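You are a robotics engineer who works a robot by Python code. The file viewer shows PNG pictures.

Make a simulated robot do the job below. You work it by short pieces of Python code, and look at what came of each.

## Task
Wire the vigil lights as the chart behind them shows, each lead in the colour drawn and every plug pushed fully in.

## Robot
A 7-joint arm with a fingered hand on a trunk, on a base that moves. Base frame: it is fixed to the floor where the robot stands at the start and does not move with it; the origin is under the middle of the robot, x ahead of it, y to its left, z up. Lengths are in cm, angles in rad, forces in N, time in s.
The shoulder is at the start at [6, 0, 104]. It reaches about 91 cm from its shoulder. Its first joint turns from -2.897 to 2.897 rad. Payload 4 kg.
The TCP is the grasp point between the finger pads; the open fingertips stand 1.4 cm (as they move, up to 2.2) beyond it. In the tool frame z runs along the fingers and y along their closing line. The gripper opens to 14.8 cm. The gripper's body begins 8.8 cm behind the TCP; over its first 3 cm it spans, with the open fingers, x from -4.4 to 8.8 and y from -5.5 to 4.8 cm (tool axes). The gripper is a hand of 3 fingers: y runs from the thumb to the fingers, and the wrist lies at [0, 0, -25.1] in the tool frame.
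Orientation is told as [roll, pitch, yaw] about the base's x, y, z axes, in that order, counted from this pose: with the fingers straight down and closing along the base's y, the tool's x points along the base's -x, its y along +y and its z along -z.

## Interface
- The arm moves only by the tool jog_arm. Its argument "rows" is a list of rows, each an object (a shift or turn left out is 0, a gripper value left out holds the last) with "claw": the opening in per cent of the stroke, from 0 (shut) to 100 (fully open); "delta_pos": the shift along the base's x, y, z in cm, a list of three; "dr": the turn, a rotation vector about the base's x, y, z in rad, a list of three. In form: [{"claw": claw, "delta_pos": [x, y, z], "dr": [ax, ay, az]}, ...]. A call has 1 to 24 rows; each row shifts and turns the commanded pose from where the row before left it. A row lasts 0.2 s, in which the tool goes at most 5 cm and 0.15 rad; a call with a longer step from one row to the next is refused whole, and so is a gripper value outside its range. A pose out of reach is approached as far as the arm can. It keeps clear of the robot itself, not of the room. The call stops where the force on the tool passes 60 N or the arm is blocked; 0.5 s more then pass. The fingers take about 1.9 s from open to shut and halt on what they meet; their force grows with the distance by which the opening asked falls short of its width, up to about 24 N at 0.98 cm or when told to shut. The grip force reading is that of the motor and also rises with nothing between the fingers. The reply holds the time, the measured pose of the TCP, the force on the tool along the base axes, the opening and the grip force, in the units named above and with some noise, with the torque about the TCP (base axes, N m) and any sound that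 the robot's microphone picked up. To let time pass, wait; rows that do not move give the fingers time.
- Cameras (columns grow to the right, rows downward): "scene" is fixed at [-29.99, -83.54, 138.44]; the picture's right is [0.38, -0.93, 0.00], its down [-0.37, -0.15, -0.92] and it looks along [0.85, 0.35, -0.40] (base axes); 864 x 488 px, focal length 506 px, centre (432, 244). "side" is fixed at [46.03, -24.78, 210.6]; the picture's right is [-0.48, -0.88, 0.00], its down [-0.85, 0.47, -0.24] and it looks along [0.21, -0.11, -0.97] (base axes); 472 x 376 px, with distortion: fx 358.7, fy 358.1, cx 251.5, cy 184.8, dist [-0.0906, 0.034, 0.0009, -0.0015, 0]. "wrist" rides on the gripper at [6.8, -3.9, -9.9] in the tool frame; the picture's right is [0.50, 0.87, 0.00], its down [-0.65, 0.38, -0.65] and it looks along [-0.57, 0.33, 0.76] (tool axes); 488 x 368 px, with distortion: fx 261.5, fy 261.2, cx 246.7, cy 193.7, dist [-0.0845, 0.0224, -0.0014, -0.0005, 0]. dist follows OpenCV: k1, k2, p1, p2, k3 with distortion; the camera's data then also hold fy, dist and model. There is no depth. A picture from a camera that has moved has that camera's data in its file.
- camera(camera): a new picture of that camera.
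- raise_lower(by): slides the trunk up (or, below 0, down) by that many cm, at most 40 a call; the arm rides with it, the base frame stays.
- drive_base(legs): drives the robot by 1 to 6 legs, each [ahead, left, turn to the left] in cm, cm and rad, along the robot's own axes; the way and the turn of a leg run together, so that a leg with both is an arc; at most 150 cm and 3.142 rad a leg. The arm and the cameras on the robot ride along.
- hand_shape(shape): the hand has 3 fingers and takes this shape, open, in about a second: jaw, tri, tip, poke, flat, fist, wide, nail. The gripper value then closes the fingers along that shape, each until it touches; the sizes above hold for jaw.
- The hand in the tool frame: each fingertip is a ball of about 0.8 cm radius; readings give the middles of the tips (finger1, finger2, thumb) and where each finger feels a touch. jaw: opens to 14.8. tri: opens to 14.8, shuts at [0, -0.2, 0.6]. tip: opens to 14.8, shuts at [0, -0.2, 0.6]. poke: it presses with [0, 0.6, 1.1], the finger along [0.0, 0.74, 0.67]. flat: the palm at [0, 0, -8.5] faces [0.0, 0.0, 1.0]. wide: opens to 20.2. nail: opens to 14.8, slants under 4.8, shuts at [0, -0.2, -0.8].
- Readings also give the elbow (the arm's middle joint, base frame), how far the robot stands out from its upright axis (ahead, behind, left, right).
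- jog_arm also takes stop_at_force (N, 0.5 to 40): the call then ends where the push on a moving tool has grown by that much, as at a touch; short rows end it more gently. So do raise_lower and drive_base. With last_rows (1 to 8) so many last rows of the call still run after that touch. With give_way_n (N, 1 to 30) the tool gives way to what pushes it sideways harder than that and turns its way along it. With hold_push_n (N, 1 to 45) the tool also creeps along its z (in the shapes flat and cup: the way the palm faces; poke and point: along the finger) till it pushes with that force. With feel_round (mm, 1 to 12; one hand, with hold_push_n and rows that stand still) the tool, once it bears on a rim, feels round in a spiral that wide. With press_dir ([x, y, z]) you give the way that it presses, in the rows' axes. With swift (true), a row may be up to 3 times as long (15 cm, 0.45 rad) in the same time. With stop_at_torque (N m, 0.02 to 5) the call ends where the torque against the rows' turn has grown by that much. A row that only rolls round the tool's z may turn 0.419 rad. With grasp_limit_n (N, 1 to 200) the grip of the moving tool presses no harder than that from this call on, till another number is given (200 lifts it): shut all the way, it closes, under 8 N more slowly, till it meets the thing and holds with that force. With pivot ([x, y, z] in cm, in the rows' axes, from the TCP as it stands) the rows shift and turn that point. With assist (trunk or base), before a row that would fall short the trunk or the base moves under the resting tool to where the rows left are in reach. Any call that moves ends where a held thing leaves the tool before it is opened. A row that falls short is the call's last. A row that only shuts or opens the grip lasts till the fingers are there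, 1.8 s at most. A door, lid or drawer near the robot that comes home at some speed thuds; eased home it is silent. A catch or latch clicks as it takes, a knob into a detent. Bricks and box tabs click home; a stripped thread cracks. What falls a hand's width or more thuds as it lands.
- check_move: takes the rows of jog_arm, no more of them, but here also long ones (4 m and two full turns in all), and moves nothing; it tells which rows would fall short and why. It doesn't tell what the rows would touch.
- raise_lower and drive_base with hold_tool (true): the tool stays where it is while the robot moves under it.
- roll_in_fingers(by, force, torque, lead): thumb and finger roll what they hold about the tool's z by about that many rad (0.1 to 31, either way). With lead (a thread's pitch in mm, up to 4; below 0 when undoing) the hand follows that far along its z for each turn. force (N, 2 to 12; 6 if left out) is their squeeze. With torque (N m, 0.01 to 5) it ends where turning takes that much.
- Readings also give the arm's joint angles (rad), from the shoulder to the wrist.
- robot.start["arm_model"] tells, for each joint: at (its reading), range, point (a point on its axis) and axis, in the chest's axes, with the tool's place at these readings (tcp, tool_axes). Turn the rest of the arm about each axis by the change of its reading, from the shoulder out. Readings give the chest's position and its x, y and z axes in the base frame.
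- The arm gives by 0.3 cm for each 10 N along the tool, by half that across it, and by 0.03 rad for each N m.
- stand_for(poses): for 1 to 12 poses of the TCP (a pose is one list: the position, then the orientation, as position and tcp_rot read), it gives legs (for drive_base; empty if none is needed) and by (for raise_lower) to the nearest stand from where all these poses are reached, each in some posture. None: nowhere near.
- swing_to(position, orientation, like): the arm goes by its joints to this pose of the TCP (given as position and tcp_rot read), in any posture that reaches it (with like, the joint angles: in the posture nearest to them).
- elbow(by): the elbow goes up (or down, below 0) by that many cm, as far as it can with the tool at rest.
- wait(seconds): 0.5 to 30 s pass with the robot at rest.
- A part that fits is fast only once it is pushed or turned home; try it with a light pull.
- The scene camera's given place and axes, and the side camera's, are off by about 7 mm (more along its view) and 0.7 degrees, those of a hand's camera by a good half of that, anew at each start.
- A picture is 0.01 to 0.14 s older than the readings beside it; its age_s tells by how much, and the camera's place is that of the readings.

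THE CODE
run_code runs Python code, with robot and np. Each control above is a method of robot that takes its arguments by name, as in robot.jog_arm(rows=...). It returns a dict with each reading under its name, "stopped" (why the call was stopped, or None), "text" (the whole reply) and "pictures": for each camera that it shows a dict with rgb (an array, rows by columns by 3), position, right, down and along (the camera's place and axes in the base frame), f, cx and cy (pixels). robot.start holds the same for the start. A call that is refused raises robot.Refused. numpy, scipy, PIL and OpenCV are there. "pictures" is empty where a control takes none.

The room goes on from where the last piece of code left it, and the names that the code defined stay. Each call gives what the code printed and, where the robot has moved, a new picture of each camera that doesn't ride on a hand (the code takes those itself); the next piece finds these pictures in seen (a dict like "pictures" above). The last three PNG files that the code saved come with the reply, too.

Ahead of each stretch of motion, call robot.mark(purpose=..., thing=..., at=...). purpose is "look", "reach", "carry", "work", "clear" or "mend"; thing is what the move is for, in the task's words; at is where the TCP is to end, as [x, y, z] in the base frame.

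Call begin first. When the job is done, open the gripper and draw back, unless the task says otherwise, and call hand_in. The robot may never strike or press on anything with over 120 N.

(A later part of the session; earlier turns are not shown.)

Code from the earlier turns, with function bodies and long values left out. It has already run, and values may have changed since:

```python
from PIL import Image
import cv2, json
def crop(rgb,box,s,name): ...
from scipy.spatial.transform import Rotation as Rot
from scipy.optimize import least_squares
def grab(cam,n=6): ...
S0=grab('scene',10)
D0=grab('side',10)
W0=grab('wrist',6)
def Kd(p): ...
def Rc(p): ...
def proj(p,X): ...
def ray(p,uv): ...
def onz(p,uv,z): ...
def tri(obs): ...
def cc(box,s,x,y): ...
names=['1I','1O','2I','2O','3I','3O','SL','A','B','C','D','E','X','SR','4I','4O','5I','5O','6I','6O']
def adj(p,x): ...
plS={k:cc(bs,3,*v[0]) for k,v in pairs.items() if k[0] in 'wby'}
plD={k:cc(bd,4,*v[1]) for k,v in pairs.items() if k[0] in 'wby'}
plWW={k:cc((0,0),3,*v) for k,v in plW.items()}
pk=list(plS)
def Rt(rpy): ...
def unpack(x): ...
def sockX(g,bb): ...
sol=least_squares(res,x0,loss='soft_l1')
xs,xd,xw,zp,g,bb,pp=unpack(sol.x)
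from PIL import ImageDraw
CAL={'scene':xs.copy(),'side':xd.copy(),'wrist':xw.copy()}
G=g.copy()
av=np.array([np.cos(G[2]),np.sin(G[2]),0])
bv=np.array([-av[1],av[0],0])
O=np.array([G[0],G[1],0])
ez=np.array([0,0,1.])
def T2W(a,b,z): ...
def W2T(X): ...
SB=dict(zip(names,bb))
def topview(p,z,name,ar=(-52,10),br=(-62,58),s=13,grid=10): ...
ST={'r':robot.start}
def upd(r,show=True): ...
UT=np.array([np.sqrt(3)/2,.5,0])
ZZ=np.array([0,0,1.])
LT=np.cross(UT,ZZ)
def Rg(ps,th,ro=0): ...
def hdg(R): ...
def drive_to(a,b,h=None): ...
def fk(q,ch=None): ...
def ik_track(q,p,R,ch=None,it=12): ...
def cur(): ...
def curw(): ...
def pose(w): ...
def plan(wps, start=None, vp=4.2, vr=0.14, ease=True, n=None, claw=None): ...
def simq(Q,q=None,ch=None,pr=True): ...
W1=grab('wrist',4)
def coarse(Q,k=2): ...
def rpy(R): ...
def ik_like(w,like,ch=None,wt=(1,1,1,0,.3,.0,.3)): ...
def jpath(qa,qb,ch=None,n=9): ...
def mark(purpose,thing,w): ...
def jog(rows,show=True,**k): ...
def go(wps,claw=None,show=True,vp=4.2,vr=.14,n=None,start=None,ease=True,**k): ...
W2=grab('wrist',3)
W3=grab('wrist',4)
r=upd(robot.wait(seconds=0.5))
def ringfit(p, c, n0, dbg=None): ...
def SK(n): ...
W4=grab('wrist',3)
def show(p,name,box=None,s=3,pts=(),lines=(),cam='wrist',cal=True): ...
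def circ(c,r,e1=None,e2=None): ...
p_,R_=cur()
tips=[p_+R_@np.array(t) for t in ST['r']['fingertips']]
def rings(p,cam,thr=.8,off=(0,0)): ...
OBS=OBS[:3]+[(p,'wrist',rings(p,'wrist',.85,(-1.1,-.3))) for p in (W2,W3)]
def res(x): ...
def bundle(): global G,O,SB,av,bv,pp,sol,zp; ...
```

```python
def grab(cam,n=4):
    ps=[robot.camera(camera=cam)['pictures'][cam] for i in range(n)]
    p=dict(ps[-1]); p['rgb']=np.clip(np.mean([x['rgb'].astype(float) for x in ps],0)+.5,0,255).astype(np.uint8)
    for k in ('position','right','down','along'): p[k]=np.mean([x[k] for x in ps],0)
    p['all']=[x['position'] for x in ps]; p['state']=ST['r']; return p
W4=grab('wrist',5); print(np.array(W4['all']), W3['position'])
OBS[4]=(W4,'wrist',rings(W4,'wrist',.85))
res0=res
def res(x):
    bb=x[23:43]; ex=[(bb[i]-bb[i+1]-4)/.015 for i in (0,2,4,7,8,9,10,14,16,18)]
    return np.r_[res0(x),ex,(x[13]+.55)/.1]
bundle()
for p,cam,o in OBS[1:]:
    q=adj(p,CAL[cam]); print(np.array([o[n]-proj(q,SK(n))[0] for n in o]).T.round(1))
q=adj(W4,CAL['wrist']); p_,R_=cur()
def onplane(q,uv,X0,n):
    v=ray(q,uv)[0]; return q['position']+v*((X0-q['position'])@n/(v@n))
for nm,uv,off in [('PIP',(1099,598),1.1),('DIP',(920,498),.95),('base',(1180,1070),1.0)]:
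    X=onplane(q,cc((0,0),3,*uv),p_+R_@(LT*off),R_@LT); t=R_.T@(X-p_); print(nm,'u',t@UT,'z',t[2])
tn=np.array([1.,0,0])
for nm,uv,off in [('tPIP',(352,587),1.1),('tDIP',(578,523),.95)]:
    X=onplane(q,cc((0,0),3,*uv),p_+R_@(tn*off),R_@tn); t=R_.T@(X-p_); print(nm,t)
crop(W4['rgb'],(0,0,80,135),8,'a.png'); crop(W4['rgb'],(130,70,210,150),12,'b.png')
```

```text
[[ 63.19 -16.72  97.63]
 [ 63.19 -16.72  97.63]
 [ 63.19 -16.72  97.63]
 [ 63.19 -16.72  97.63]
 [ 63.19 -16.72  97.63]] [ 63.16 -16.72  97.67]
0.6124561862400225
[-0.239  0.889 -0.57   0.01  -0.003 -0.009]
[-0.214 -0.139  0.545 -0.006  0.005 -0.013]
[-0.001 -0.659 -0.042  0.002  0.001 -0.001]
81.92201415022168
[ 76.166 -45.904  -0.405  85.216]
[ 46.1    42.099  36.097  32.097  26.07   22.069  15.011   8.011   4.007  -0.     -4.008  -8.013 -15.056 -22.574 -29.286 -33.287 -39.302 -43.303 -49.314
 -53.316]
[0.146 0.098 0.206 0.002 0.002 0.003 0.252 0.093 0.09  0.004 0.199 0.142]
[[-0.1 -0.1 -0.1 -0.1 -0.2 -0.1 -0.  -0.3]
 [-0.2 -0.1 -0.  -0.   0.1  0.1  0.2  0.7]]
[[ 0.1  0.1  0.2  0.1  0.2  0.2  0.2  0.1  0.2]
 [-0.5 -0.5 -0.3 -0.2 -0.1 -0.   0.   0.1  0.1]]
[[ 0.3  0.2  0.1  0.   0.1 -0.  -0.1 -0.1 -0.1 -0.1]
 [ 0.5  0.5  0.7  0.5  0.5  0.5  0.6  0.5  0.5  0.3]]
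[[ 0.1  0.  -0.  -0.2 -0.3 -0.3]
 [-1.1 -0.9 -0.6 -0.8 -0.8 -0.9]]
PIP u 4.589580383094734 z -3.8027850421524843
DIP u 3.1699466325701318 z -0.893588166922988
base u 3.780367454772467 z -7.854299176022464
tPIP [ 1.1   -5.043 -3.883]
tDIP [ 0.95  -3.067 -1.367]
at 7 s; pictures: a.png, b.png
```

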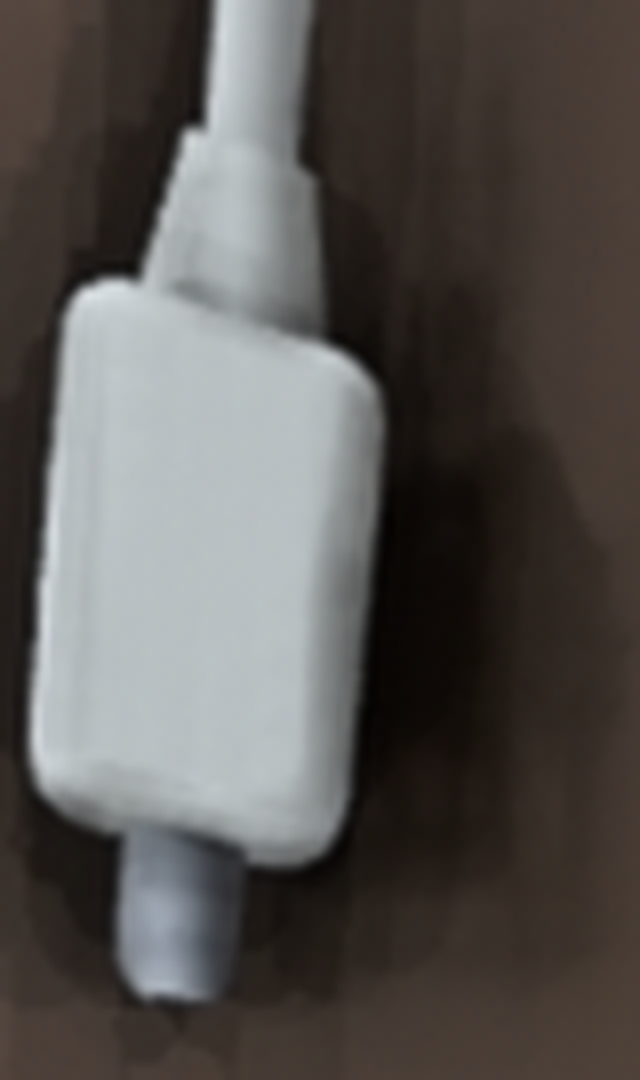

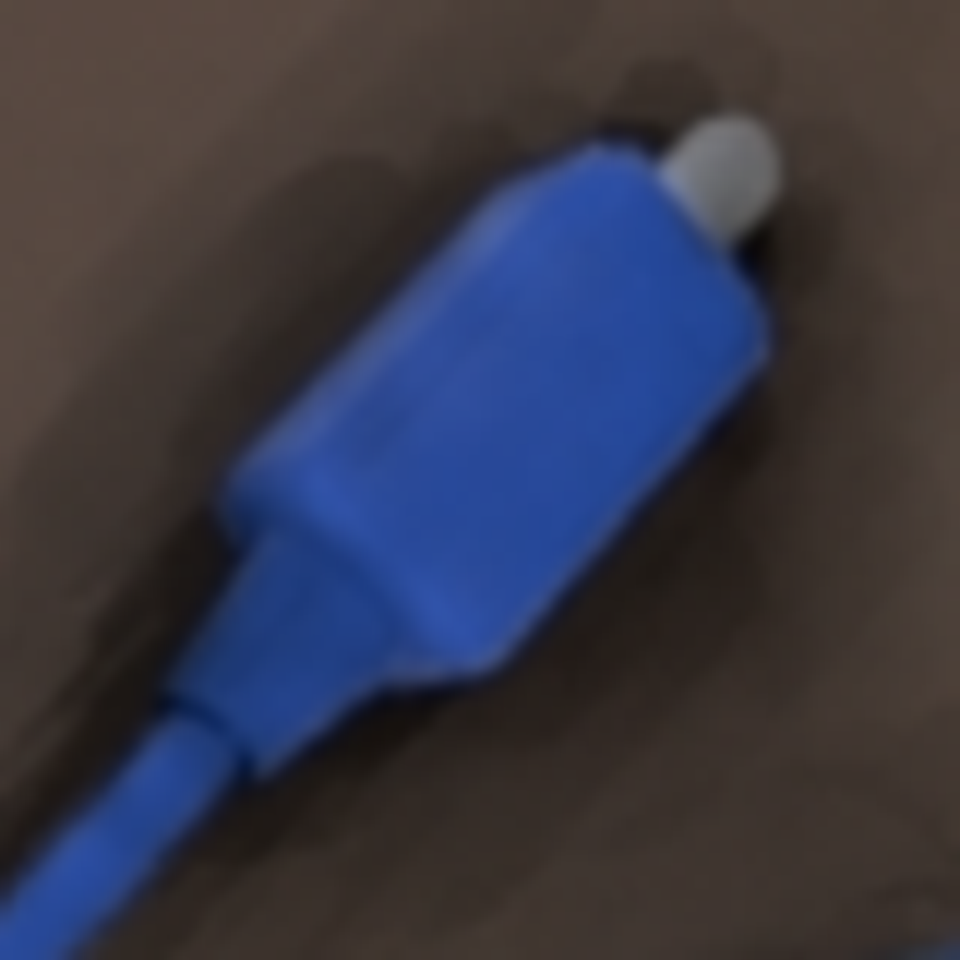

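```python
DIM=np.array([2.8,1.4,1.4,1.2,.27,1.1])  # body L,W,H, pin length, pin radius, relief length
_t=np.linspace(0,2*np.pi,20,endpoint=False)
_sp=np.array([[np.cos(a)*np.cos(b),np.sin(a)*np.cos(b),np.sin(b)] for a in np.linspace(0,np.pi/2,4) for b in np.linspace(0,np.pi/2,4)])
def parts(D):
    L,Wd,H,pl,pr,rl=D; rr=.2; ring=lambda x,r:np.c_[np.full(20,x),r*np.cos(_t),r*np.sin(_t)]
    body=np.vstack([(np.array([L/2-rr,Wd/2-rr,H/2-rr])+rr*_sp)*[sx,sy,sz] for sx in(1,-1) for sy in(1,-1) for sz in(1,-1)])-[L/2,0,0]
    return [body,np.vstack([ring(0,pr),ring(pl-.2,pr),ring(pl,pr*.65)]),np.vstack([ring(-L,.46),ring(-L-rl,.29)])]
def plugR(x):  # x: a,b,z of the body's front face centre, psi, pitch (nose up), roll in degrees
    return np.c_[av,bv,ez]@Rot.from_euler('ZYX',[x[3],-x[4],x[5]],degrees=True).as_matrix()
def hulls(q,c,R,D):
    o=[]
    for P_ in parts(D):
        uv=proj(q,c+P_@R.T); o.append(uv[cv2.convexHull(uv.astype('f4'),returnPoints=False,clockwise=False).ravel()])
    return o
def sdist(h,px):
    e=np.roll(h,-1,0)-h; ln=np.linalg.norm(e,axis=1); k=ln>1e-3; n=np.c_[e[k,1],-e[k,0]]/ln[k,None]
    if ((h.mean(0)-h[k][0])@n[0])>0: n=-n
    return (px@n.T-(n*h[k]).sum(1)).max(1)
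def seg(rgb,col):
    f=cv2.GaussianBlur(rgb.astype('f4'),(0,0),.5); r,g_,b=f[...,0],f[...,1],f[...,2]; cl=lambda v:np.clip(v,0,1); lum=f.mean(2)
    grey=cl((b-r*.88+3)/10)*cl((lum-50)/35)*cl((40-(b-r))/15)
    fing=((b-r)>22)&(g_>.62*b)&(g_>r*1.2)
    body={'white':cl((lum-70)/70)*cl((b-r*.8)/10)*cl((40-(b-r))/15),'blue':cl((b-r-5)/70)*(~fing),'yellow':cl((np.minimum(r,g_*1.15)-b-20)/70)}[col]
    return body,np.maximum(grey,body),cv2.dilate(fing.astype('u1'),np.ones((3,3)))>0
def mkview(p,col,x,D=None,pad=9,mask=None):
    q=adj(p,CAL['wrist']); hs=hulls(q,T2W(*x[:3]),plugR(x),DIM if D is None else D); al=np.vstack(hs); H,Wd=p['rgb'].shape[:2]
    lo=np.maximum(al.min(0)-pad,0).astype(int); hi=np.minimum(al.max(0)+pad,[Wd-1,H-1]).astype(int)
    U,V=np.meshgrid(np.arange(lo[0],hi[0]+1),np.arange(lo[1],hi[1]+1)); px=np.c_[U.ravel(),V.ravel()]
    body,anyp,fing=seg(p['rgb'],col); sds=[sdist(h,px) for h in hs]; sd=np.min(sds,0)
    ok=(sd<pad)&~fing[px[:,1],px[:,0]]
    if mask is not None: ok&=~mask[px[:,1],px[:,0]]
    rear=proj(q,T2W(*x[:3])+plugR(x)@[-DIM[0]-DIM[5],0,0])[0]; ax=proj(q,T2W(*x[:3]))[0]-rear; ax/=np.linalg.norm(ax); ok&=((px-rear)@ax>0)
    nearpin=(sds[1]<pad)&(sds[1]<sds[0]+1)
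    tg=np.where(nearpin,anyp[px[:,1],px[:,0]],body[px[:,1],px[:,0]])
    return dict(q=q,px=px[ok].astype(float),t=tg[ok],w=np.where(nearpin,.8,1.)[ok])
def vres(v,x,D,sg):
    sd=np.min([sdist(h,v['px']) for h in hulls(v['q'],T2W(*x[:3]),plugR(x),D)],0); return (1/(1+np.exp(np.clip(sd/sg,-30,30)))-v['t'])*v['w']
def drawplug(p,x,name=None,s=8,half=45,pts=(),lines=(),cen=None):
    q=adj(p,CAL['wrist']); hs=hulls(q,T2W(*x[:3]),plugR(x),DIM); c=(hs[0].mean(0) if cen is None else np.array(cen)).astype(int); box=(c[0]-half,c[1]-half,c[0]+half,c[1]+half)
    im=show(p,None,box,s,pts=pts,lines=lines); dr=ImageDraw.Draw(im)
    for h in hs: u=(np.r_[h,h[:1]]-box[:2]+.5)*s-.5; dr.line([tuple(v) for v in u],fill=(255,0,255))
    if name: im.save(name)
    return im
def side(ims,name):
    im=Image.new('RGB',(sum(i.width for i in ims),max(i.height for i in ims))); x=0
    for i in ims: im.paste(i,(x,0)); x+=i.width
    im.save(name)
def init2(p,front,rear,z):
    A,B=W2T(onz(adj(p,CAL['wrist']),[front,rear],z)); dd=(A-B)[:2]; dd/=np.linalg.norm(dd); c=(A+B)[:2]/2+dd*DIM[0]/2
    return np.array([*c,z,np.degrees(np.arctan2(dd[1],dd[0])),0,0])
xa=init2(W4,cc((0,0),3,550,280),cc((0,0),3,478,360),81.92); xw3=init2(W4,cc((0,0),3,72,305),cc((0,0),3,87,125),81.92); print(xa,xw3)
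y=np.r_[xa[[0,1,3]],xw3[[0,1,3]],81.92,DIM]
X6=lambda y,k:np.array([y[3*k],y[3*k+1],y[6],y[3*k+2],0,0])
for sg in (1.5,.8,.5):
    vs=[(mkview(p,c,X6(y,k),y[7:],pad=7),k) for p in (W2,W4) for k,c in enumerate(('blue','white'))]
    s_=least_squares(lambda y:np.concatenate([vres(v,X6(y,k),y[7:],sg) for v,k in vs]+[[(y[12]-1.1)*10]]),y,x_scale=[.1,.1,2,.1,.1,2,.1]+[.1]*6,diff_step=None,jac='3-point'); y=s_.x; print(y,np.sqrt(np.mean(s_.fun**2)))
DIM=y[7:].copy()
side([drawplug(p,X6(y,0),s=8,half=h) for p,h in((W2,30),(W4,45))],'a.png'); side([drawplug(p,X6(y,1),s=6,half=h) for p,h in((W2,40),(W4,70))],'b.png')
```

```text
[-13.904  25.628  81.92   41.41    0.      0.   ] [ -22.5     24.846   81.92  -103.608    0.       0.   ]
[ -14.198   25.562   41.533  -22.589   24.744 -104.28    82.341    2.62     1.32     1.481    0.96     0.226    1.12 ] 0.1483023306352346
[ -14.207   25.561   41.648  -22.585   24.755 -104.385   82.336    2.613    1.329    1.479    0.989    0.229    1.147] 0.12213677799690022
[ -14.209   25.562   41.682  -22.584   24.752 -104.421   82.339    2.615    1.333    1.473    0.989    0.233    1.146] 0.11727433650695397
at 7 s; pictures: a.png, b.png
```

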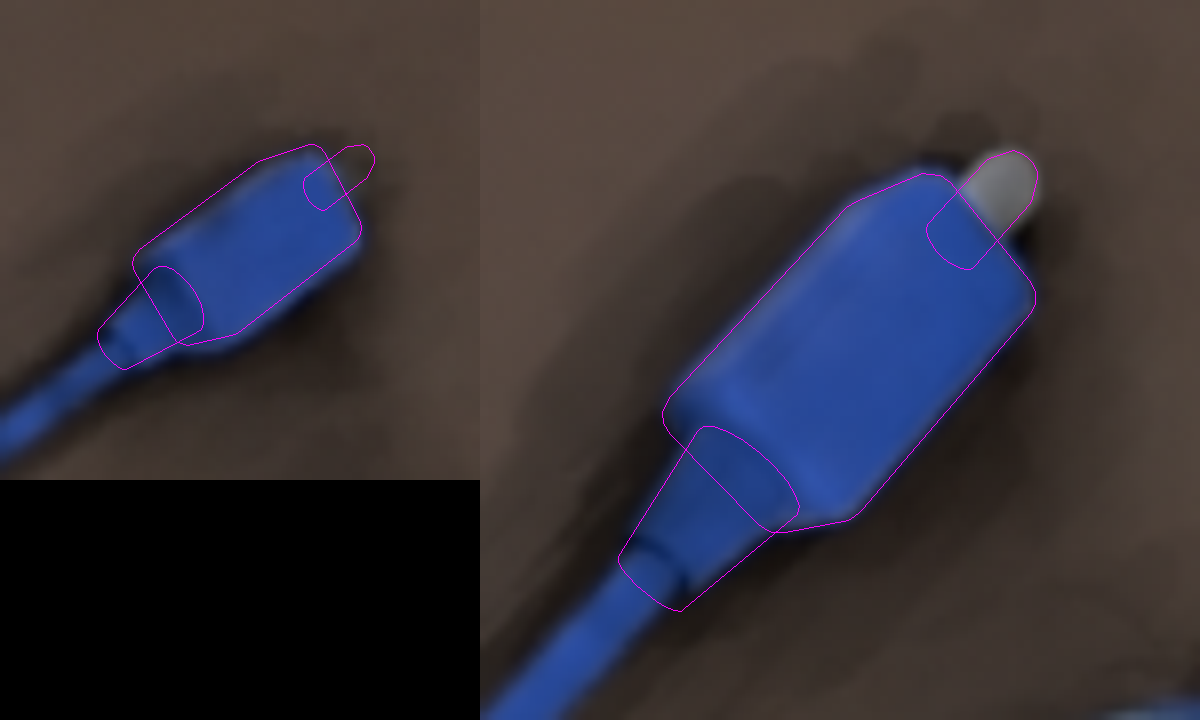

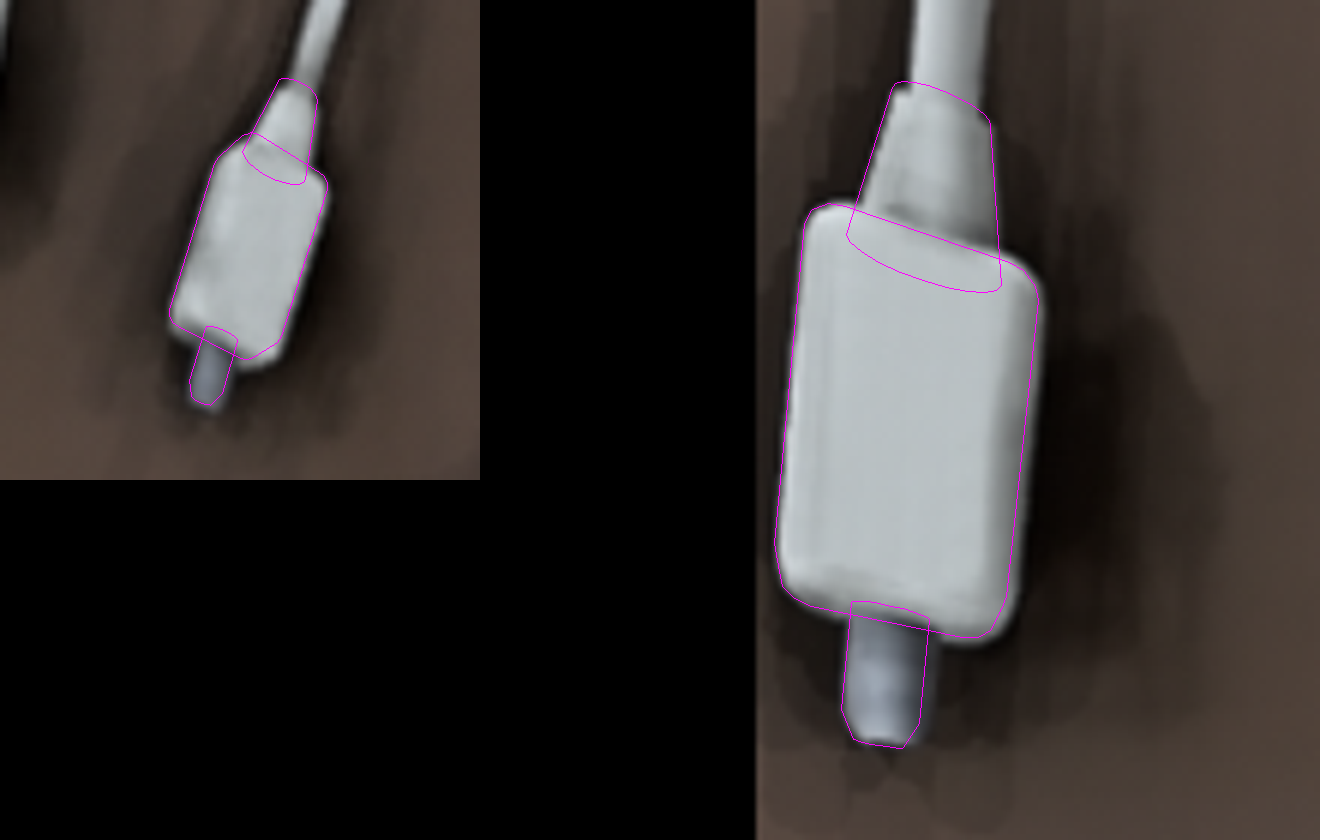

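```python
DIM=np.array([2.65,1.4,1.4,1.0,.24,1.1])
q=adj(W4,CAL['wrist'])
for uv in [(906,240),(913,440),(918,660),(921,740)]: print(W2T(onplane(q,cc((0,0),3,*uv),T2W(0,0,0),av)))
for uv in [(1155,165),(1148,470)]: print('top',W2T(onplane(q,cc((0,0),3,*uv),T2W(0,0,0),av)))
def fitplug(ps,col,x,free=(0,1,3),prior=None,mask=None,sgs=(1.5,.8,.5),pad=8):
    x=np.array(x,float); x00=x.copy(); free=list(free); sc=np.array([.1,.1,.1,2,2,2])[free]
    for sg in sgs:
        vs=[mkview(p,col,x,pad=pad,mask=mask) for p in ps]
        def f(y):
            z=x.copy(); z[free]=y; r=[vres(v,z,DIM,sg) for v in vs]
            if prior is not None: r.append(prior(z))
            return np.concatenate(r)
        s_=least_squares(f,x[free],x_scale=sc,loss='soft_l1',f_scale=.4,max_nfev=25); x[free]=s_.x
    return x,np.sqrt(np.mean(s_.fun**2))
for z in (81.9,82.3):
    xb=init2(W2,cc((0,0),3,740,355),cc((0,0),3,682,390),z)
    x2,e=fitplug([W2],'blue',xb); x3,e3=fitplug([W3],'blue',x2,free=(0,1)); print(z,x2,e,x3,e3)
    xa2,_=fitplug([W2],'blue',[-14.2,25.56,z,41.7,0,0]); xa4,_=fitplug([W4],'blue',xa2); print('  b1a',xa2,xa4)
side([drawplug(W2,x2,half=30),drawplug(W3,x3)],'a.png'); print(curw())
```

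```text
[-0.    27.715 81.445]
[-0.    21.023 81.426]
[ 0.    12.926 81.381]
[-0.     9.721 81.443]
top [ 0.    28.15  89.497]
top [ 0.    20.031 89.419]
81.9 [-11.595  21.155  81.9    38.037   0.      0.   ] 0.08635407266738315 [-11.577  21.308  81.9    38.037   0.      0.   ] 0.11555382253414988
  b1a [-13.88   25.548  81.9    40.604   0.      0.   ] [-13.935  25.685  81.9    41.599   0.      0.   ]
82.3 [-11.882  21.114  82.3    38.031   0.      0.   ] 0.08650209024424516 [-11.891  21.345  82.3    38.031   0.      0.   ] 0.1308990087094628
  b1a [-14.126  25.439  82.3    40.543   0.      0.   ] [-14.162  25.611  82.3    41.432   0.      0.   ]
[-15.028  19.566  87.564  37.51   52.103  -0.117]
at 7 s; pictures: a.png
```

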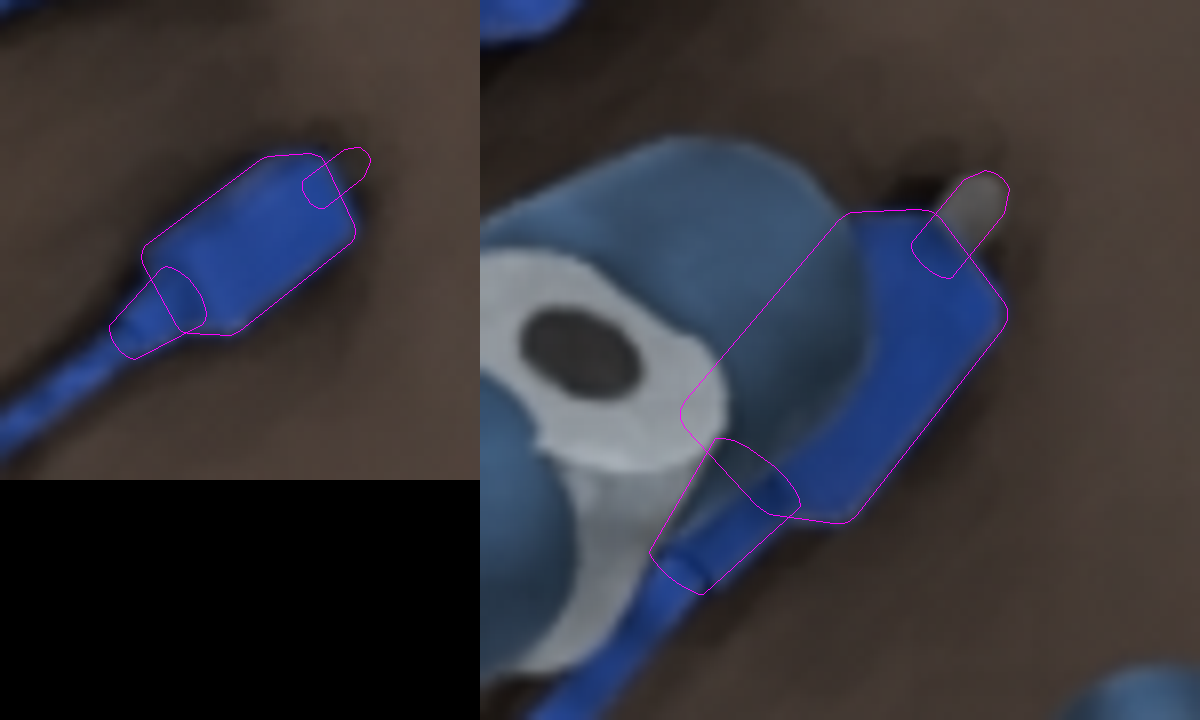

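```python
PIN=-0.87*UT+0.15*LT+0.42*ZZ; TH=56; ZP=82.0
xb=np.array([-11.66,21.3,ZP,38.3,0,0])
def dv(ps): return np.array([np.cos(np.radians(ps)),np.sin(np.radians(ps))])
gp=xb[:2]-2.0*dv(xb[3])
mark('reach','blue lead',(*gp,82.3,xb[3],TH))
r=go([(*gp,83.2,xb[3],TH)],claw=23,vp=1.5); print(r['fingertips'])
W5=grab('wrist',2)
def tipsT():
    p_,R_=cur(); return W2T(p_+np.array(ST['r']['fingertips'])@R_.T)
print(tipsT())
x5,e=fitplug([W5],'blue',xb); print(x5,e); drawplug(W5,x5,'a.png',half=60)
```

```text
t 8.7 stop None | pinch [-13.22  19.83  83.18] psi 38.0 th 56.3 roll 0.4 | F(abz) [-1.3  0.2  4.1] w 3.35 gf 0.1 q [ 0.98  1.07  0.71  1.56  0.8   0.48 -0.97]
   touch [None, [-2.93, 1.26, 1.12], [-0.49, -2.5, 1.55]]
   joints allow a turn about the tool's z of [4.189, -3.316]
[[2.1, 1.22, 0.6], [-2.07, 1.3, 0.64], [-0.05, -2.38, 0.56]]
[[-11.556  20.906  85.828]
 [-11.778  18.026  82.818]
 [-14.455  21.261  82.818]]
[-11.493  21.263  82.     39.154   0.      0.   ] 0.18595393512854325
at 9 s; pictures: scene, side, a.png
```

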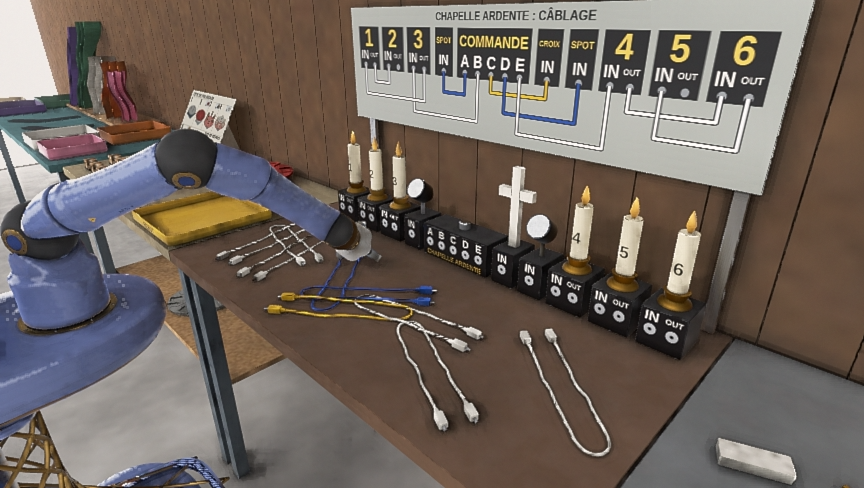

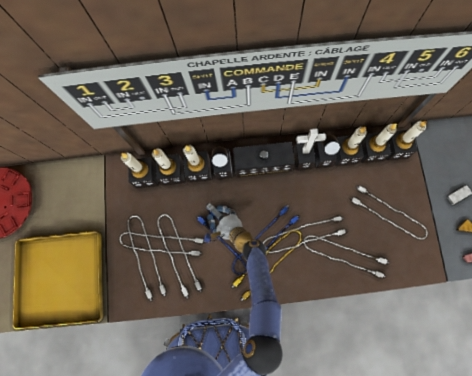

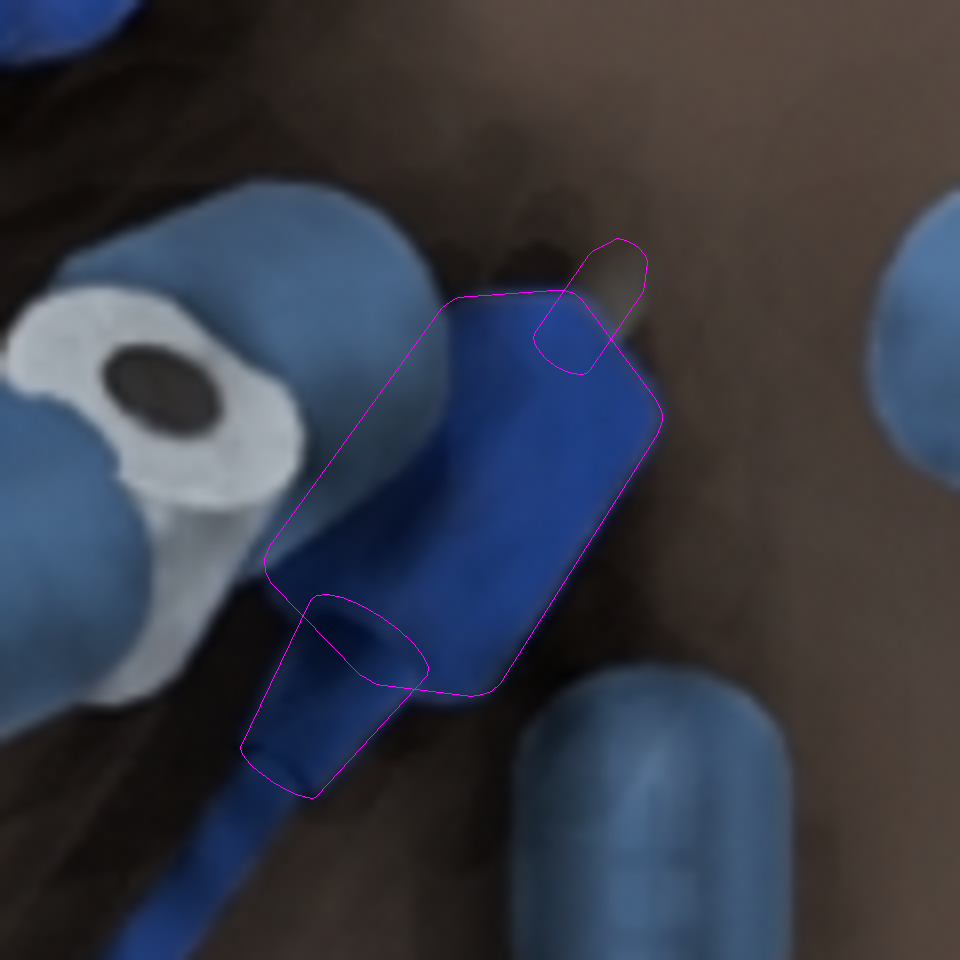

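```python
p_,R_=cur(); print([W2T(p_+R_@np.array(t)) for t in ST['r']['touch'] if t])
ZT=81.9; DIM=np.array([2.6,1.36,1.36,1.0,.24,1.1]); ZP=ZT+.68
def cen(x): return T2W(*x[:3])+plugR(x)@[-DIM[0]/2,0,0]
PO=[]  # (picture, plug name, pixel of body centre)
for p,k,col,x in [(W2,'b1a','blue',xa2),(W4,'b1a','blue',xa4),(W2,'b1b','blue',x2),(W5,'b1b','blue',x5),(W2,'w3a','white',X6(y,1)),(W4,'w3a','white',X6(y,1))]:
    xx,e=fitplug([p],col,x,free=(0,1,2,3)); print(k,xx,e); PO.append((p,k,proj(adj(p,CAL['wrist']),cen(xx))[0]))
OBS.append((W5,'wrist',rings(W5,'wrist',.85))); print(list(OBS[-1][2]))
BX={'x':sol.x.copy(),'n':{}}; EXTRA=[]
def bundle(pr=True):
    global G,av,bv,O,SB,zp,pp
    wv_=[o[0] for o in OBS if o[1]=='wrist']; ids={id(p):i for i,p in enumerate(wv_)}; n0=len(BX['x'])
    def f(xx):
        xs,xd,xw,zp,g,bb,pp=unpack(xx[:n0]); nu=xx[n0:].reshape(-1,6); X=sockX(g,bb); Y=np.c_[pp,np.full(len(pp),zp)]
        S,D=adj(S0,xs),adj(D0,xd); Ws=[adj(p,xw+nu[i]) for i,p in enumerate(wv_)]; r=[]
        for p,cam,o in OBS:
            if o: r.append(((proj(S if cam=='scene' else Ws[ids[id(p)]],X[[names.index(n) for n in o]])-np.array(list(o.values())))/.2).ravel())
        r.append(((proj(S,Y)-np.array([plS[k] for k in pk]))/.7).ravel()); r.append(((proj(D,Y)-np.array([plD[k] for k in pk]))/.5).ravel())
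        ii=[i for i,k in enumerate(pk) if k in plWW]; r.append(((proj(Ws[0],Y[ii])-np.array([plWW[pk[i]] for i in ii]))/.7).ravel())
        for p,k,uv in PO: r.append((proj(Ws[ids[id(p)]],Y[pk.index(k)])[0]-uv)/.6)
        r+=[xs/[.5,.5,1.2,.008,.008,.008],xd/[.5,.5,1.2,.008,.008,.008],xw/[.35,.35,.7,.005,.005,.005],[bb[9]/.01,(zp-ZP)/.1],[(bb[i]-bb[i+1]-4)/.02 for i in (0,2,4,7,8,9,10,14,16,18)],(nu/[.04,.04,.04,.0015,.0015,.0015]).ravel()]
        return np.concatenate(r)
    x0=np.r_[BX['x'],np.concatenate([BX['n'].get(id(p),np.zeros(6)) for p in wv_])]
    s=least_squares(f,x0,loss='soft_l1',f_scale=2,x_scale='jac',max_nfev=15); BX['x']=s.x[:n0].copy(); nu=s.x[n0:].reshape(-1,6)
    for p,v in zip(wv_,nu): BX['n'][id(p)]=v
    xs,xd,xw,zp,g,bb,pp=unpack(BX['x']); CAL.update(scene=xs.copy(),side=xd.copy(),wrist=xw.copy()); G=g.copy(); av=np.array([np.cos(G[2]),np.sin(G[2]),0]); bv=np.array([-av[1],av[0],0]); O=np.array([G[0],G[1],0]); SB=dict(zip(names,bb))
    print(np.sqrt(np.mean(s.fun**2)),xs,xd,xw,zp,g,bb,nu*[1,1,1,100,100,100],sep='\n'); print(np.sqrt(np.diag(np.linalg.inv(s.jac.T@s.jac)))[12:24])
bundle()
x5,e=fitplug([W5],'blue',[*x5[:2]-.4*dv(0),ZP,38.5,0,0]); print(x5,e,curw(),tipsT())
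p_,R_=cur(); tips=[p_+R_@np.array(t) for t in ST['r']['fingertips']]
drawplug(W5,x5,'a.png',half=80,s=6,pts=tips+[p_+R_@np.array(t) for t in ST['r']['touch'] if t],lines=[circ(t,.8,W5['right'],W5['down']) for t in tips])
```

```text
[array([-11.558,  17.705,  81.913]), array([-13.931,  21.532,  81.901])]
b1a [-14.288  25.36   82.544  40.575   0.      0.   ] 0.09140858319577748
b1a [-14.24   25.581  82.428  41.507   0.      0.   ] 0.048376598490985474
b1b [-12.145  21.069  82.662  38.004   0.      0.   ] 0.08702727338651464
b1b [-11.552  21.252  82.077  38.96    0.      0.   ] 0.18858152594153593
w3a [ -22.597   24.665   82.423 -104.229    0.       0.   ] 0.07905452558556916
w3a [ -22.571   24.802   82.163 -104.334    0.       0.   ] 0.10936255789254376
['3I', '3O']
0.4932321263517973
[-0.306  0.729 -0.576  0.01  -0.003 -0.008]
[-0.217 -0.109  0.586 -0.006  0.004 -0.012]
[-0.051 -0.702 -0.097  0.004 -0.    -0.001]
82.1639599500187
[ 76.155 -45.835  -0.403  85.36 ]
[ 46.028  42.028  36.046  32.046  26.031  22.026  15.007   8.012   4.006   0.001  -4.     -8.003 -15.011 -22.537 -29.244 -33.245 -39.258 -43.258 -49.27
 -53.272]
[[-0.012 -0.009 -0.004  0.002 -0.021 -0.044]
 [-0.007  0.    -0.005  0.071  0.053 -0.127]
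 [ 0.014 -0.038  0.    -0.159 -0.081  0.116]
 [ 0.041  0.019 -0.01   0.149 -0.171 -0.008]
 [-0.045  0.013  0.012  0.028  0.129  0.06 ]]
[0.131 0.101 0.247 0.002 0.002 0.002 0.226 0.142 0.089 0.003 0.229 0.097]
[-11.99   21.326  82.58   38.917   0.      0.   ] 0.20251806473147738 [-13.153  19.789  83.184  37.918  56.31    0.428] [[-11.483  20.866  85.828]
 [-11.709  17.988  82.818]
 [-14.381  21.227  82.818]]
at 9 s; pictures: a.png
```

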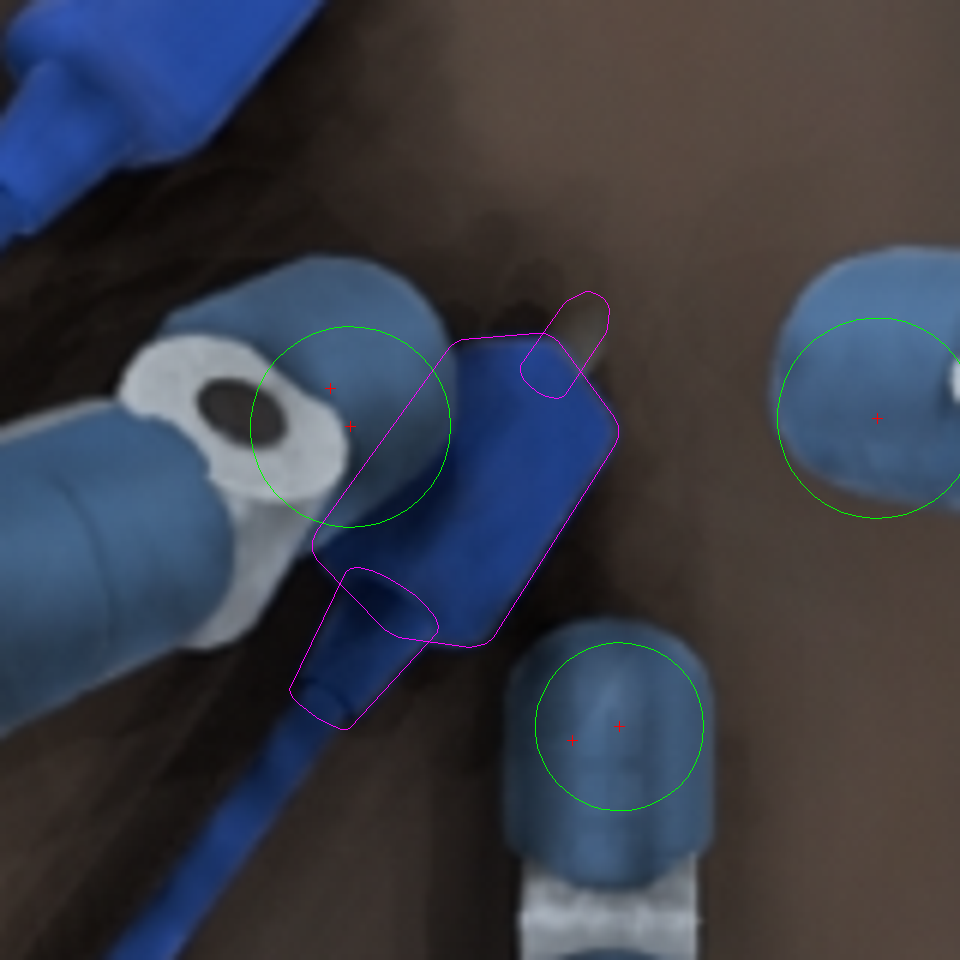

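```python
def row(da=0,db=0,dz=0,claw=None):
    o={'delta_pos':[float(v) for v in da*av+db*bv+dz*ez]}
    if claw is not None: o['claw']=float(claw)
    return o
def touchT():
    p_,R_=cur(); return [None if t is None else W2T(p_+R_@np.array(t)).round(2) for t in (ST['r'].get('touch') or [])]
r=jog([row(-.06,.08,-.1,0),row(-.03,.04,-.15),row(dz=-.05),row(),row(),row()])
print(r['fingertips']); print(tipsT(),touchT())
W6=grab('wrist',3)
p_,R_=cur(); tips=[p_+R_@np.array(t) for t in ST['r']['fingertips']]
show(W6,'a.png',box=(170,110,320,260),s=7,pts=tips+[p_+R_@np.array(t) for t in ST['r']['touch'] if t],lines=[circ(t,.9,W6['right'],W6['down']) for t in tips])
```

```text
t 10.4 stop None | pinch [-13.07  19.98  82.94] psi 37.8 th 56.1 roll 0.1 | F(abz) [ 0.2 -0.6  1.6] w 0.92 gf 24.1 q [ 0.98  1.08  0.71  1.56  0.8   0.47 -0.98]
   mean force [0.3, -0.01, 1.22]
   touch [[0.15, 0.13, 1.18], [-0.99, 0.32, 0.57], [-0.22, -0.96, 0.62]]
   joints allow a turn about the tool's z of [4.189, -3.316]
[[0.53, 0.28, 0.54], [-1.33, 0.88, 0.62], [0.03, -1.34, 0.57]]
[[-12.267  20.44   84.096]
 [-11.906  18.89   82.96 ]
 [-13.503  20.944  83.05 ]] [array([-11.99,  20.58,  83.4 ]), array([-12.33,  19.39,  83.  ]), array([-13.2,  20.6,  83. ])]
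at 11 s; pictures: scene, side, a.png
```

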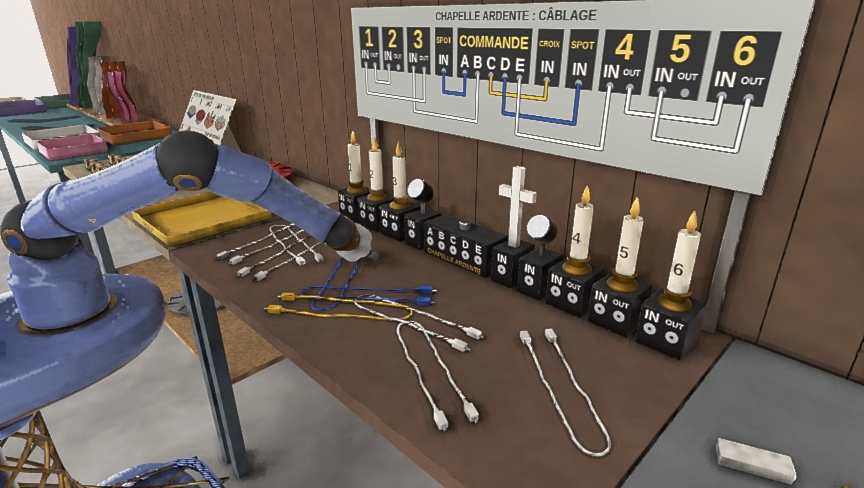

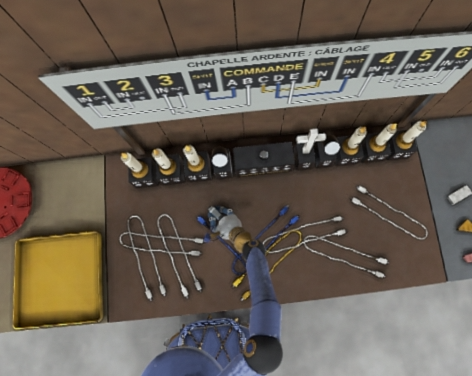

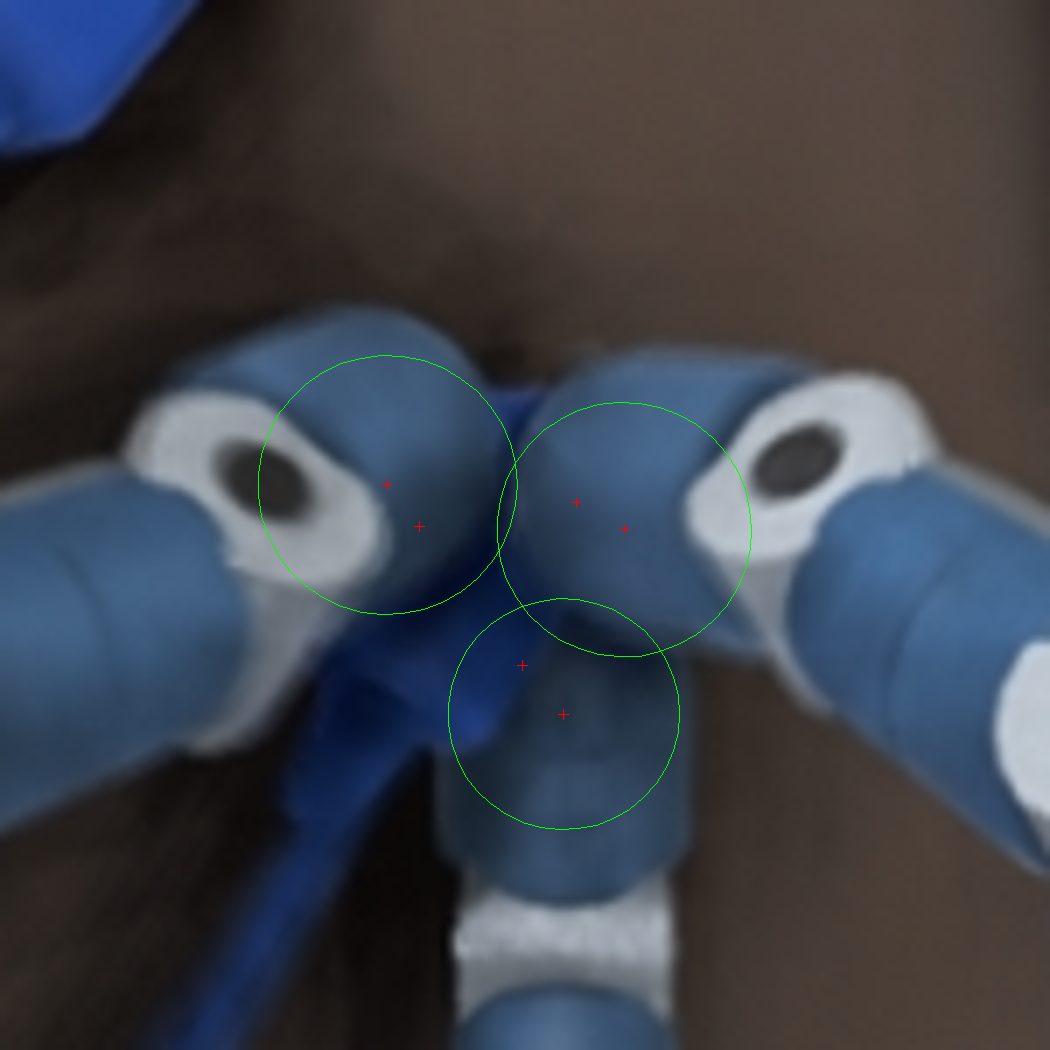

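```python
p_,R_=cur(); a_,b_,_,_=fk(ST['r']['joint angles']); print('fk-read',a_-p_,Rot.from_matrix(b_@R_.T).as_rotvec())
print('cam in tool',R_.T@(W6['position']-p_),Rc(W6)@R_)
OBS.append((W6,'wrist',rings(W6,'wrist',.85))); print(list(OBS[-1][2]))
def trial(zsig=.02,fi=False,far=.04,usePO=True):
    wv_=[o[0] for o in OBS if o[1]=='wrist']; ids={id(p):i for i,p in enumerate(wv_)}; n0=len(BX['x'])
    def f(xx,parts_=False):
        xs,xd,xw,zp,g,bb,pp=unpack(xx[:n0]); it=xx[n0:n0+3]; nu=xx[n0+3:].reshape(-1,6); X=sockX(g,bb); Y=np.c_[pp,np.full(len(pp),zp)]
        S,D=adj(S0,xs),adj(D0,xd); Ws=[adj(p,xw+nu[i]) for i,p in enumerate(wv_)]; r={}
        for w in Ws: w['f']=w['f']*(1+it[0]); w['fy']=w['fy']*(1+it[0]); w['cx']=w['cx']+it[1]; w['cy']=w['cy']+it[2]
        for j,(p,cam,o) in enumerate(OBS):
            if o: r['ring%d'%j]=((proj(S if cam=='scene' else Ws[ids[id(p)]],X[[names.index(n) for n in o]])-np.array(list(o.values())))/.2).ravel()
        r['plS']=((proj(S,Y)-np.array([plS[k] for k in pk]))/.7).ravel(); r['plD']=((proj(D,Y)-np.array([plD[k] for k in pk]))/.5).ravel()
        ii=[i for i,k in enumerate(pk) if k in plWW]; r['plW']=((proj(Ws[0],Y[ii])-np.array([plWW[pk[i]] for i in ii]))/.7).ravel()
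        r['PO']=np.concatenate([(proj(Ws[ids[id(p)]],Y[pk.index(k)])[0]-uv)/(.8 if p is not W5 else 3) for p,k,uv in PO])*usePO
        r['xs']=xs/[.5,.5,1.2,.008,.008,.008]; r['xd']=xd/[.5,.5,1.2,.008,.008,.008]; r['xw']=xw/[.35,.35,.7,.005,.005,.005]; r['z']=np.array([bb[9]/.01,(zp-82.65)/zsig]); r['pitch']=np.array([(bb[i]-bb[i+1]-4)/.02 for i in (0,2,4,7,8,9,10,14,16,18)])
        sg=np.tile([.04,.04,.04,.0015,.0015,.0015],(len(nu),1)); sg[:2,:3]=far; r['nu']=(nu/sg).ravel(); r['it']=it/(np.array([.01,2,2]) if fi else np.array([1e-5,1e-3,1e-3]))
        return r if parts_ else np.concatenate(list(r.values()))
    s=least_squares(f,np.r_[BX['x'],np.zeros(3+6*len(wv_))],x_scale='jac',max_nfev=15); r=f(s.x,True)
    print('cost %.1f'%(2*s.cost),{k:round(float((v**2).sum()),1) for k,v in r.items()}); print('  xw',s.x[12:18],'zp,g',s.x[18:23],'it',s.x[n0:n0+3],'pitch',s.x[30]-s.x[34],'nu0',s.x[n0+3:n0+6])
    return s
s1=trial(5); s2=trial(.02); s3=trial(.02,True); s4=trial(.02,False,.4); s5=trial(5,False,.4)
```

```text
fk-read [-0.094 -0.059 -0.011] [0.003 0.001 0.001]
cam in tool [ 6.762 -3.955 -9.888] [[ 0.5    0.866 -0.   ]
 [-0.658  0.379 -0.65 ]
 [-0.563  0.325  0.76 ]]
['3I', '3O']
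cost 40.4 {'ring0': 0.6, 'ring1': 0.6, 'ring2': 0.5, 'ring3': 0.5, 'ring4': 0.2, 'ring5': 0.0, 'ring6': 0.1, 'plS': 5.1, 'plD': 7.8, 'plW': 3.9, 'PO': 0.7, 'xs': 3.4, 'xd': 1.9, 'xw': 5.1, 'z': 0.0, 'pitch': 0.1, 'nu': 9.8, 'it': 0.0}
  xw [-0.105 -0.584 -0.719  0.003 -0.004  0.001] zp,g [ 82.676  75.808 -45.604  -0.399  85.92 ] it [-0. -0. -0.] pitch 16.00561687530582 nu0 [ 0.002 -0.002  0.004]
cost 40.4 {'ring0': 0.6, 'ring1': 0.6, 'ring2': 0.5, 'ring3': 0.5, 'ring4': 0.2, 'ring5': 0.0, 'ring6': 0.1, 'plS': 5.1, 'plD': 7.9, 'plW': 3.9, 'PO': 0.7, 'xs': 3.4, 'xd': 1.9, 'xw': 5.2, 'z': 0.0, 'pitch': 0.1, 'nu': 9.8, 'it': 0.0}
  xw [-0.112 -0.591 -0.694  0.003 -0.004  0.001] zp,g [ 82.65   75.82  -45.607  -0.399  85.895] it [-0. -0. -0.] pitch 16.00561881328171 nu0 [ 0.002 -0.002  0.004]
cost 40.2 {'ring0': 0.7, 'ring1': 0.6, 'ring2': 0.5, 'ring3': 0.5, 'ring4': 0.2, 'ring5': 0.0, 'ring6': 0.1, 'plS': 5.1, 'plD': 7.8, 'plW': 3.8, 'PO': 0.7, 'xs': 3.4, 'xd': 1.9, 'xw': 5.1, 'z': 0.0, 'pitch': 0.1, 'nu': 9.8, 'it': 0.0}
  xw [-0.123 -0.601 -0.679  0.002 -0.004  0.001] zp,g [ 82.65   75.826 -45.612  -0.399  85.896] it [-0.001 -0.126 -0.199] pitch 16.010628775362918 nu0 [ 0.002 -0.002  0.006]
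cost 38.8 {'ring0': 0.6, 'ring1': 0.5, 'ring2': 0.6, 'ring3': 0.4, 'ring4': 0.2, 'ring5': 0.0, 'ring6': 0.1, 'plS': 5.1, 'plD': 7.9, 'plW': 3.8, 'PO': 0.7, 'xs': 3.2, 'xd': 2.0, 'xw': 4.3, 'z': 0.0, 'pitch': 0.1, 'nu': 9.3, 'it': 0.0}
  xw [-0.039 -0.52  -0.609  0.003 -0.005  0.001] zp,g [ 82.65   75.878 -45.724  -0.399  85.899] it [-0. -0. -0.] pitch 16.003201245638827 nu0 [-0.195 -0.084 -0.065]
cost 38.7 {'ring0': 0.6, 'ring1': 0.5, 'ring2': 0.6, 'ring3': 0.4, 'ring4': 0.2, 'ring5': 0.0, 'ring6': 0.1, 'plS': 5.1, 'plD': 7.9, 'plW': 3.8, 'PO': 0.7, 'xs': 3.2, 'xd': 1.9, 'xw': 4.3, 'z': 0.0, 'pitch': 0.1, 'nu': 9.3, 'it': 0.0}
  xw [-0.02  -0.51  -0.666  0.003 -0.005  0.001] zp,g [ 82.707  75.854 -45.713  -0.399  85.953] it [-0. -0. -0.] pitch 16.002825078108494 nu0 [-0.193 -0.07  -0.057]
at 11 s; pictures: none, as the robot has not moved
```

```python
def setcal(s):
    global G,av,bv,O,SB,zp,pp
    BX['x']=s.x[:len(BX['x'])].copy(); xs,xd,xw,zp,g,bb,pp=unpack(BX['x']); CAL.update(scene=xs.copy(),side=xd.copy(),wrist=xw.copy()); G=g.copy(); av=np.array([np.cos(G[2]),np.sin(G[2]),0]); bv=np.array([-av[1],av[0],0]); O=np.array([G[0],G[1],0]); SB=dict(zip(names,bb))
setcal(s2); ZP=82.65; print(SB)
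pl={k:W2T([*pp[i],ZP]) for i,k in enumerate(pk)}
y=np.r_[pl['b1a'][:2]+1.35*dv(41),41,pl['w3a'][:2]+1.35*dv(-104),-104,ZP,2.75,1.45,1.45,1.0,.25,1.1]
for sg in (1.2,.7,.5):
    vs=[(mkview(p,c,X6(y,k),y[7:],pad=7),k) for p in (W4,) for k,c in enumerate(('blue','white'))]
    s_=least_squares(lambda y:np.concatenate([vres(v,X6(y,k),y[7:],sg) for v,k in vs]+[[(y[12]-1.1)*10,(y[6]-ZP)*100,(y[8]-y[9])*100]]),y,x_scale=[.1,.1,2,.1,.1,2,.1]+[.1]*6); y=s_.x
print(y); DIM=np.array([y[7],y[8],y[9],1.0,.25,1.1])
x5,e=fitplug([W5],'blue',[*(pl['b1b'][:2]+1.35*dv(38.5)),ZP,38.5,0,0]); print(x5,e)
x6,e=fitplug([W6],'blue',x5); print(x6,e,curw(),tipsT(),touchT())
p_,R_=cur(); tips=[p_+R_@np.array(t) for t in ST['r']['fingertips']]
side([drawplug(W5,x5,half=55,s=7),drawplug(W6,x6,half=55,s=7,pts=tips+[p_+R_@np.array(t) for t in ST['r']['touch'] if t],lines=[circ(t,.9,W6['right'],W6['down']) for t in tips])],'a.png')
```

```text
{'1I': np.float64(45.96235697123217), '1O': np.float64(41.96252572704874), '2I': np.float64(35.977078778601715), '2O': np.float64(31.976727559706276), '3I': np.float64(25.9850825670003), '3O': np.float64(21.990162139689648), 'SL': np.float64(14.980022275247208), 'A': np.float64(8.00494667415084), 'B': np.float64(4.001776024663526), 'C': np.float64(2.4277777127218926e-10), 'D': np.float64(-3.9991585007316433), 'E': np.float64(-8.00067213913087), 'X': np.float64(-15.003435050884034), 'SR': np.float64(-22.51457330014058), '4I': np.float64(-29.212104933013975), '4O': np.float64(-33.21243652325455), '5I': np.float64(-39.21530824921924), '5O': np.float64(-43.21495310202664), '6I': np.float64(-49.21763768115552), '6O': np.float64(-53.21917489478937)}
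[ -13.976   25.608   41.324  -22.459   24.78  -104.627   82.649    2.658    1.348    1.349    0.986    0.235    1.002]
[-11.593  21.238  82.65   38.453   0.      0.   ] 0.19020963567953722
[-10.593  20.672  82.65   33.058   0.      0.   ] 0.2698423927244589 [-12.598  19.952  82.944  37.553  56.127   0.126] [[-11.79   20.408  84.096]
 [-11.435  18.856  82.96 ]
 [-13.024  20.917  83.05 ]] [array([-11.51,  20.55,  83.4 ]), array([-11.86,  19.36,  83.  ]), array([-12.73,  20.57,  83.  ])]
at 11 s; pictures: a.png
```

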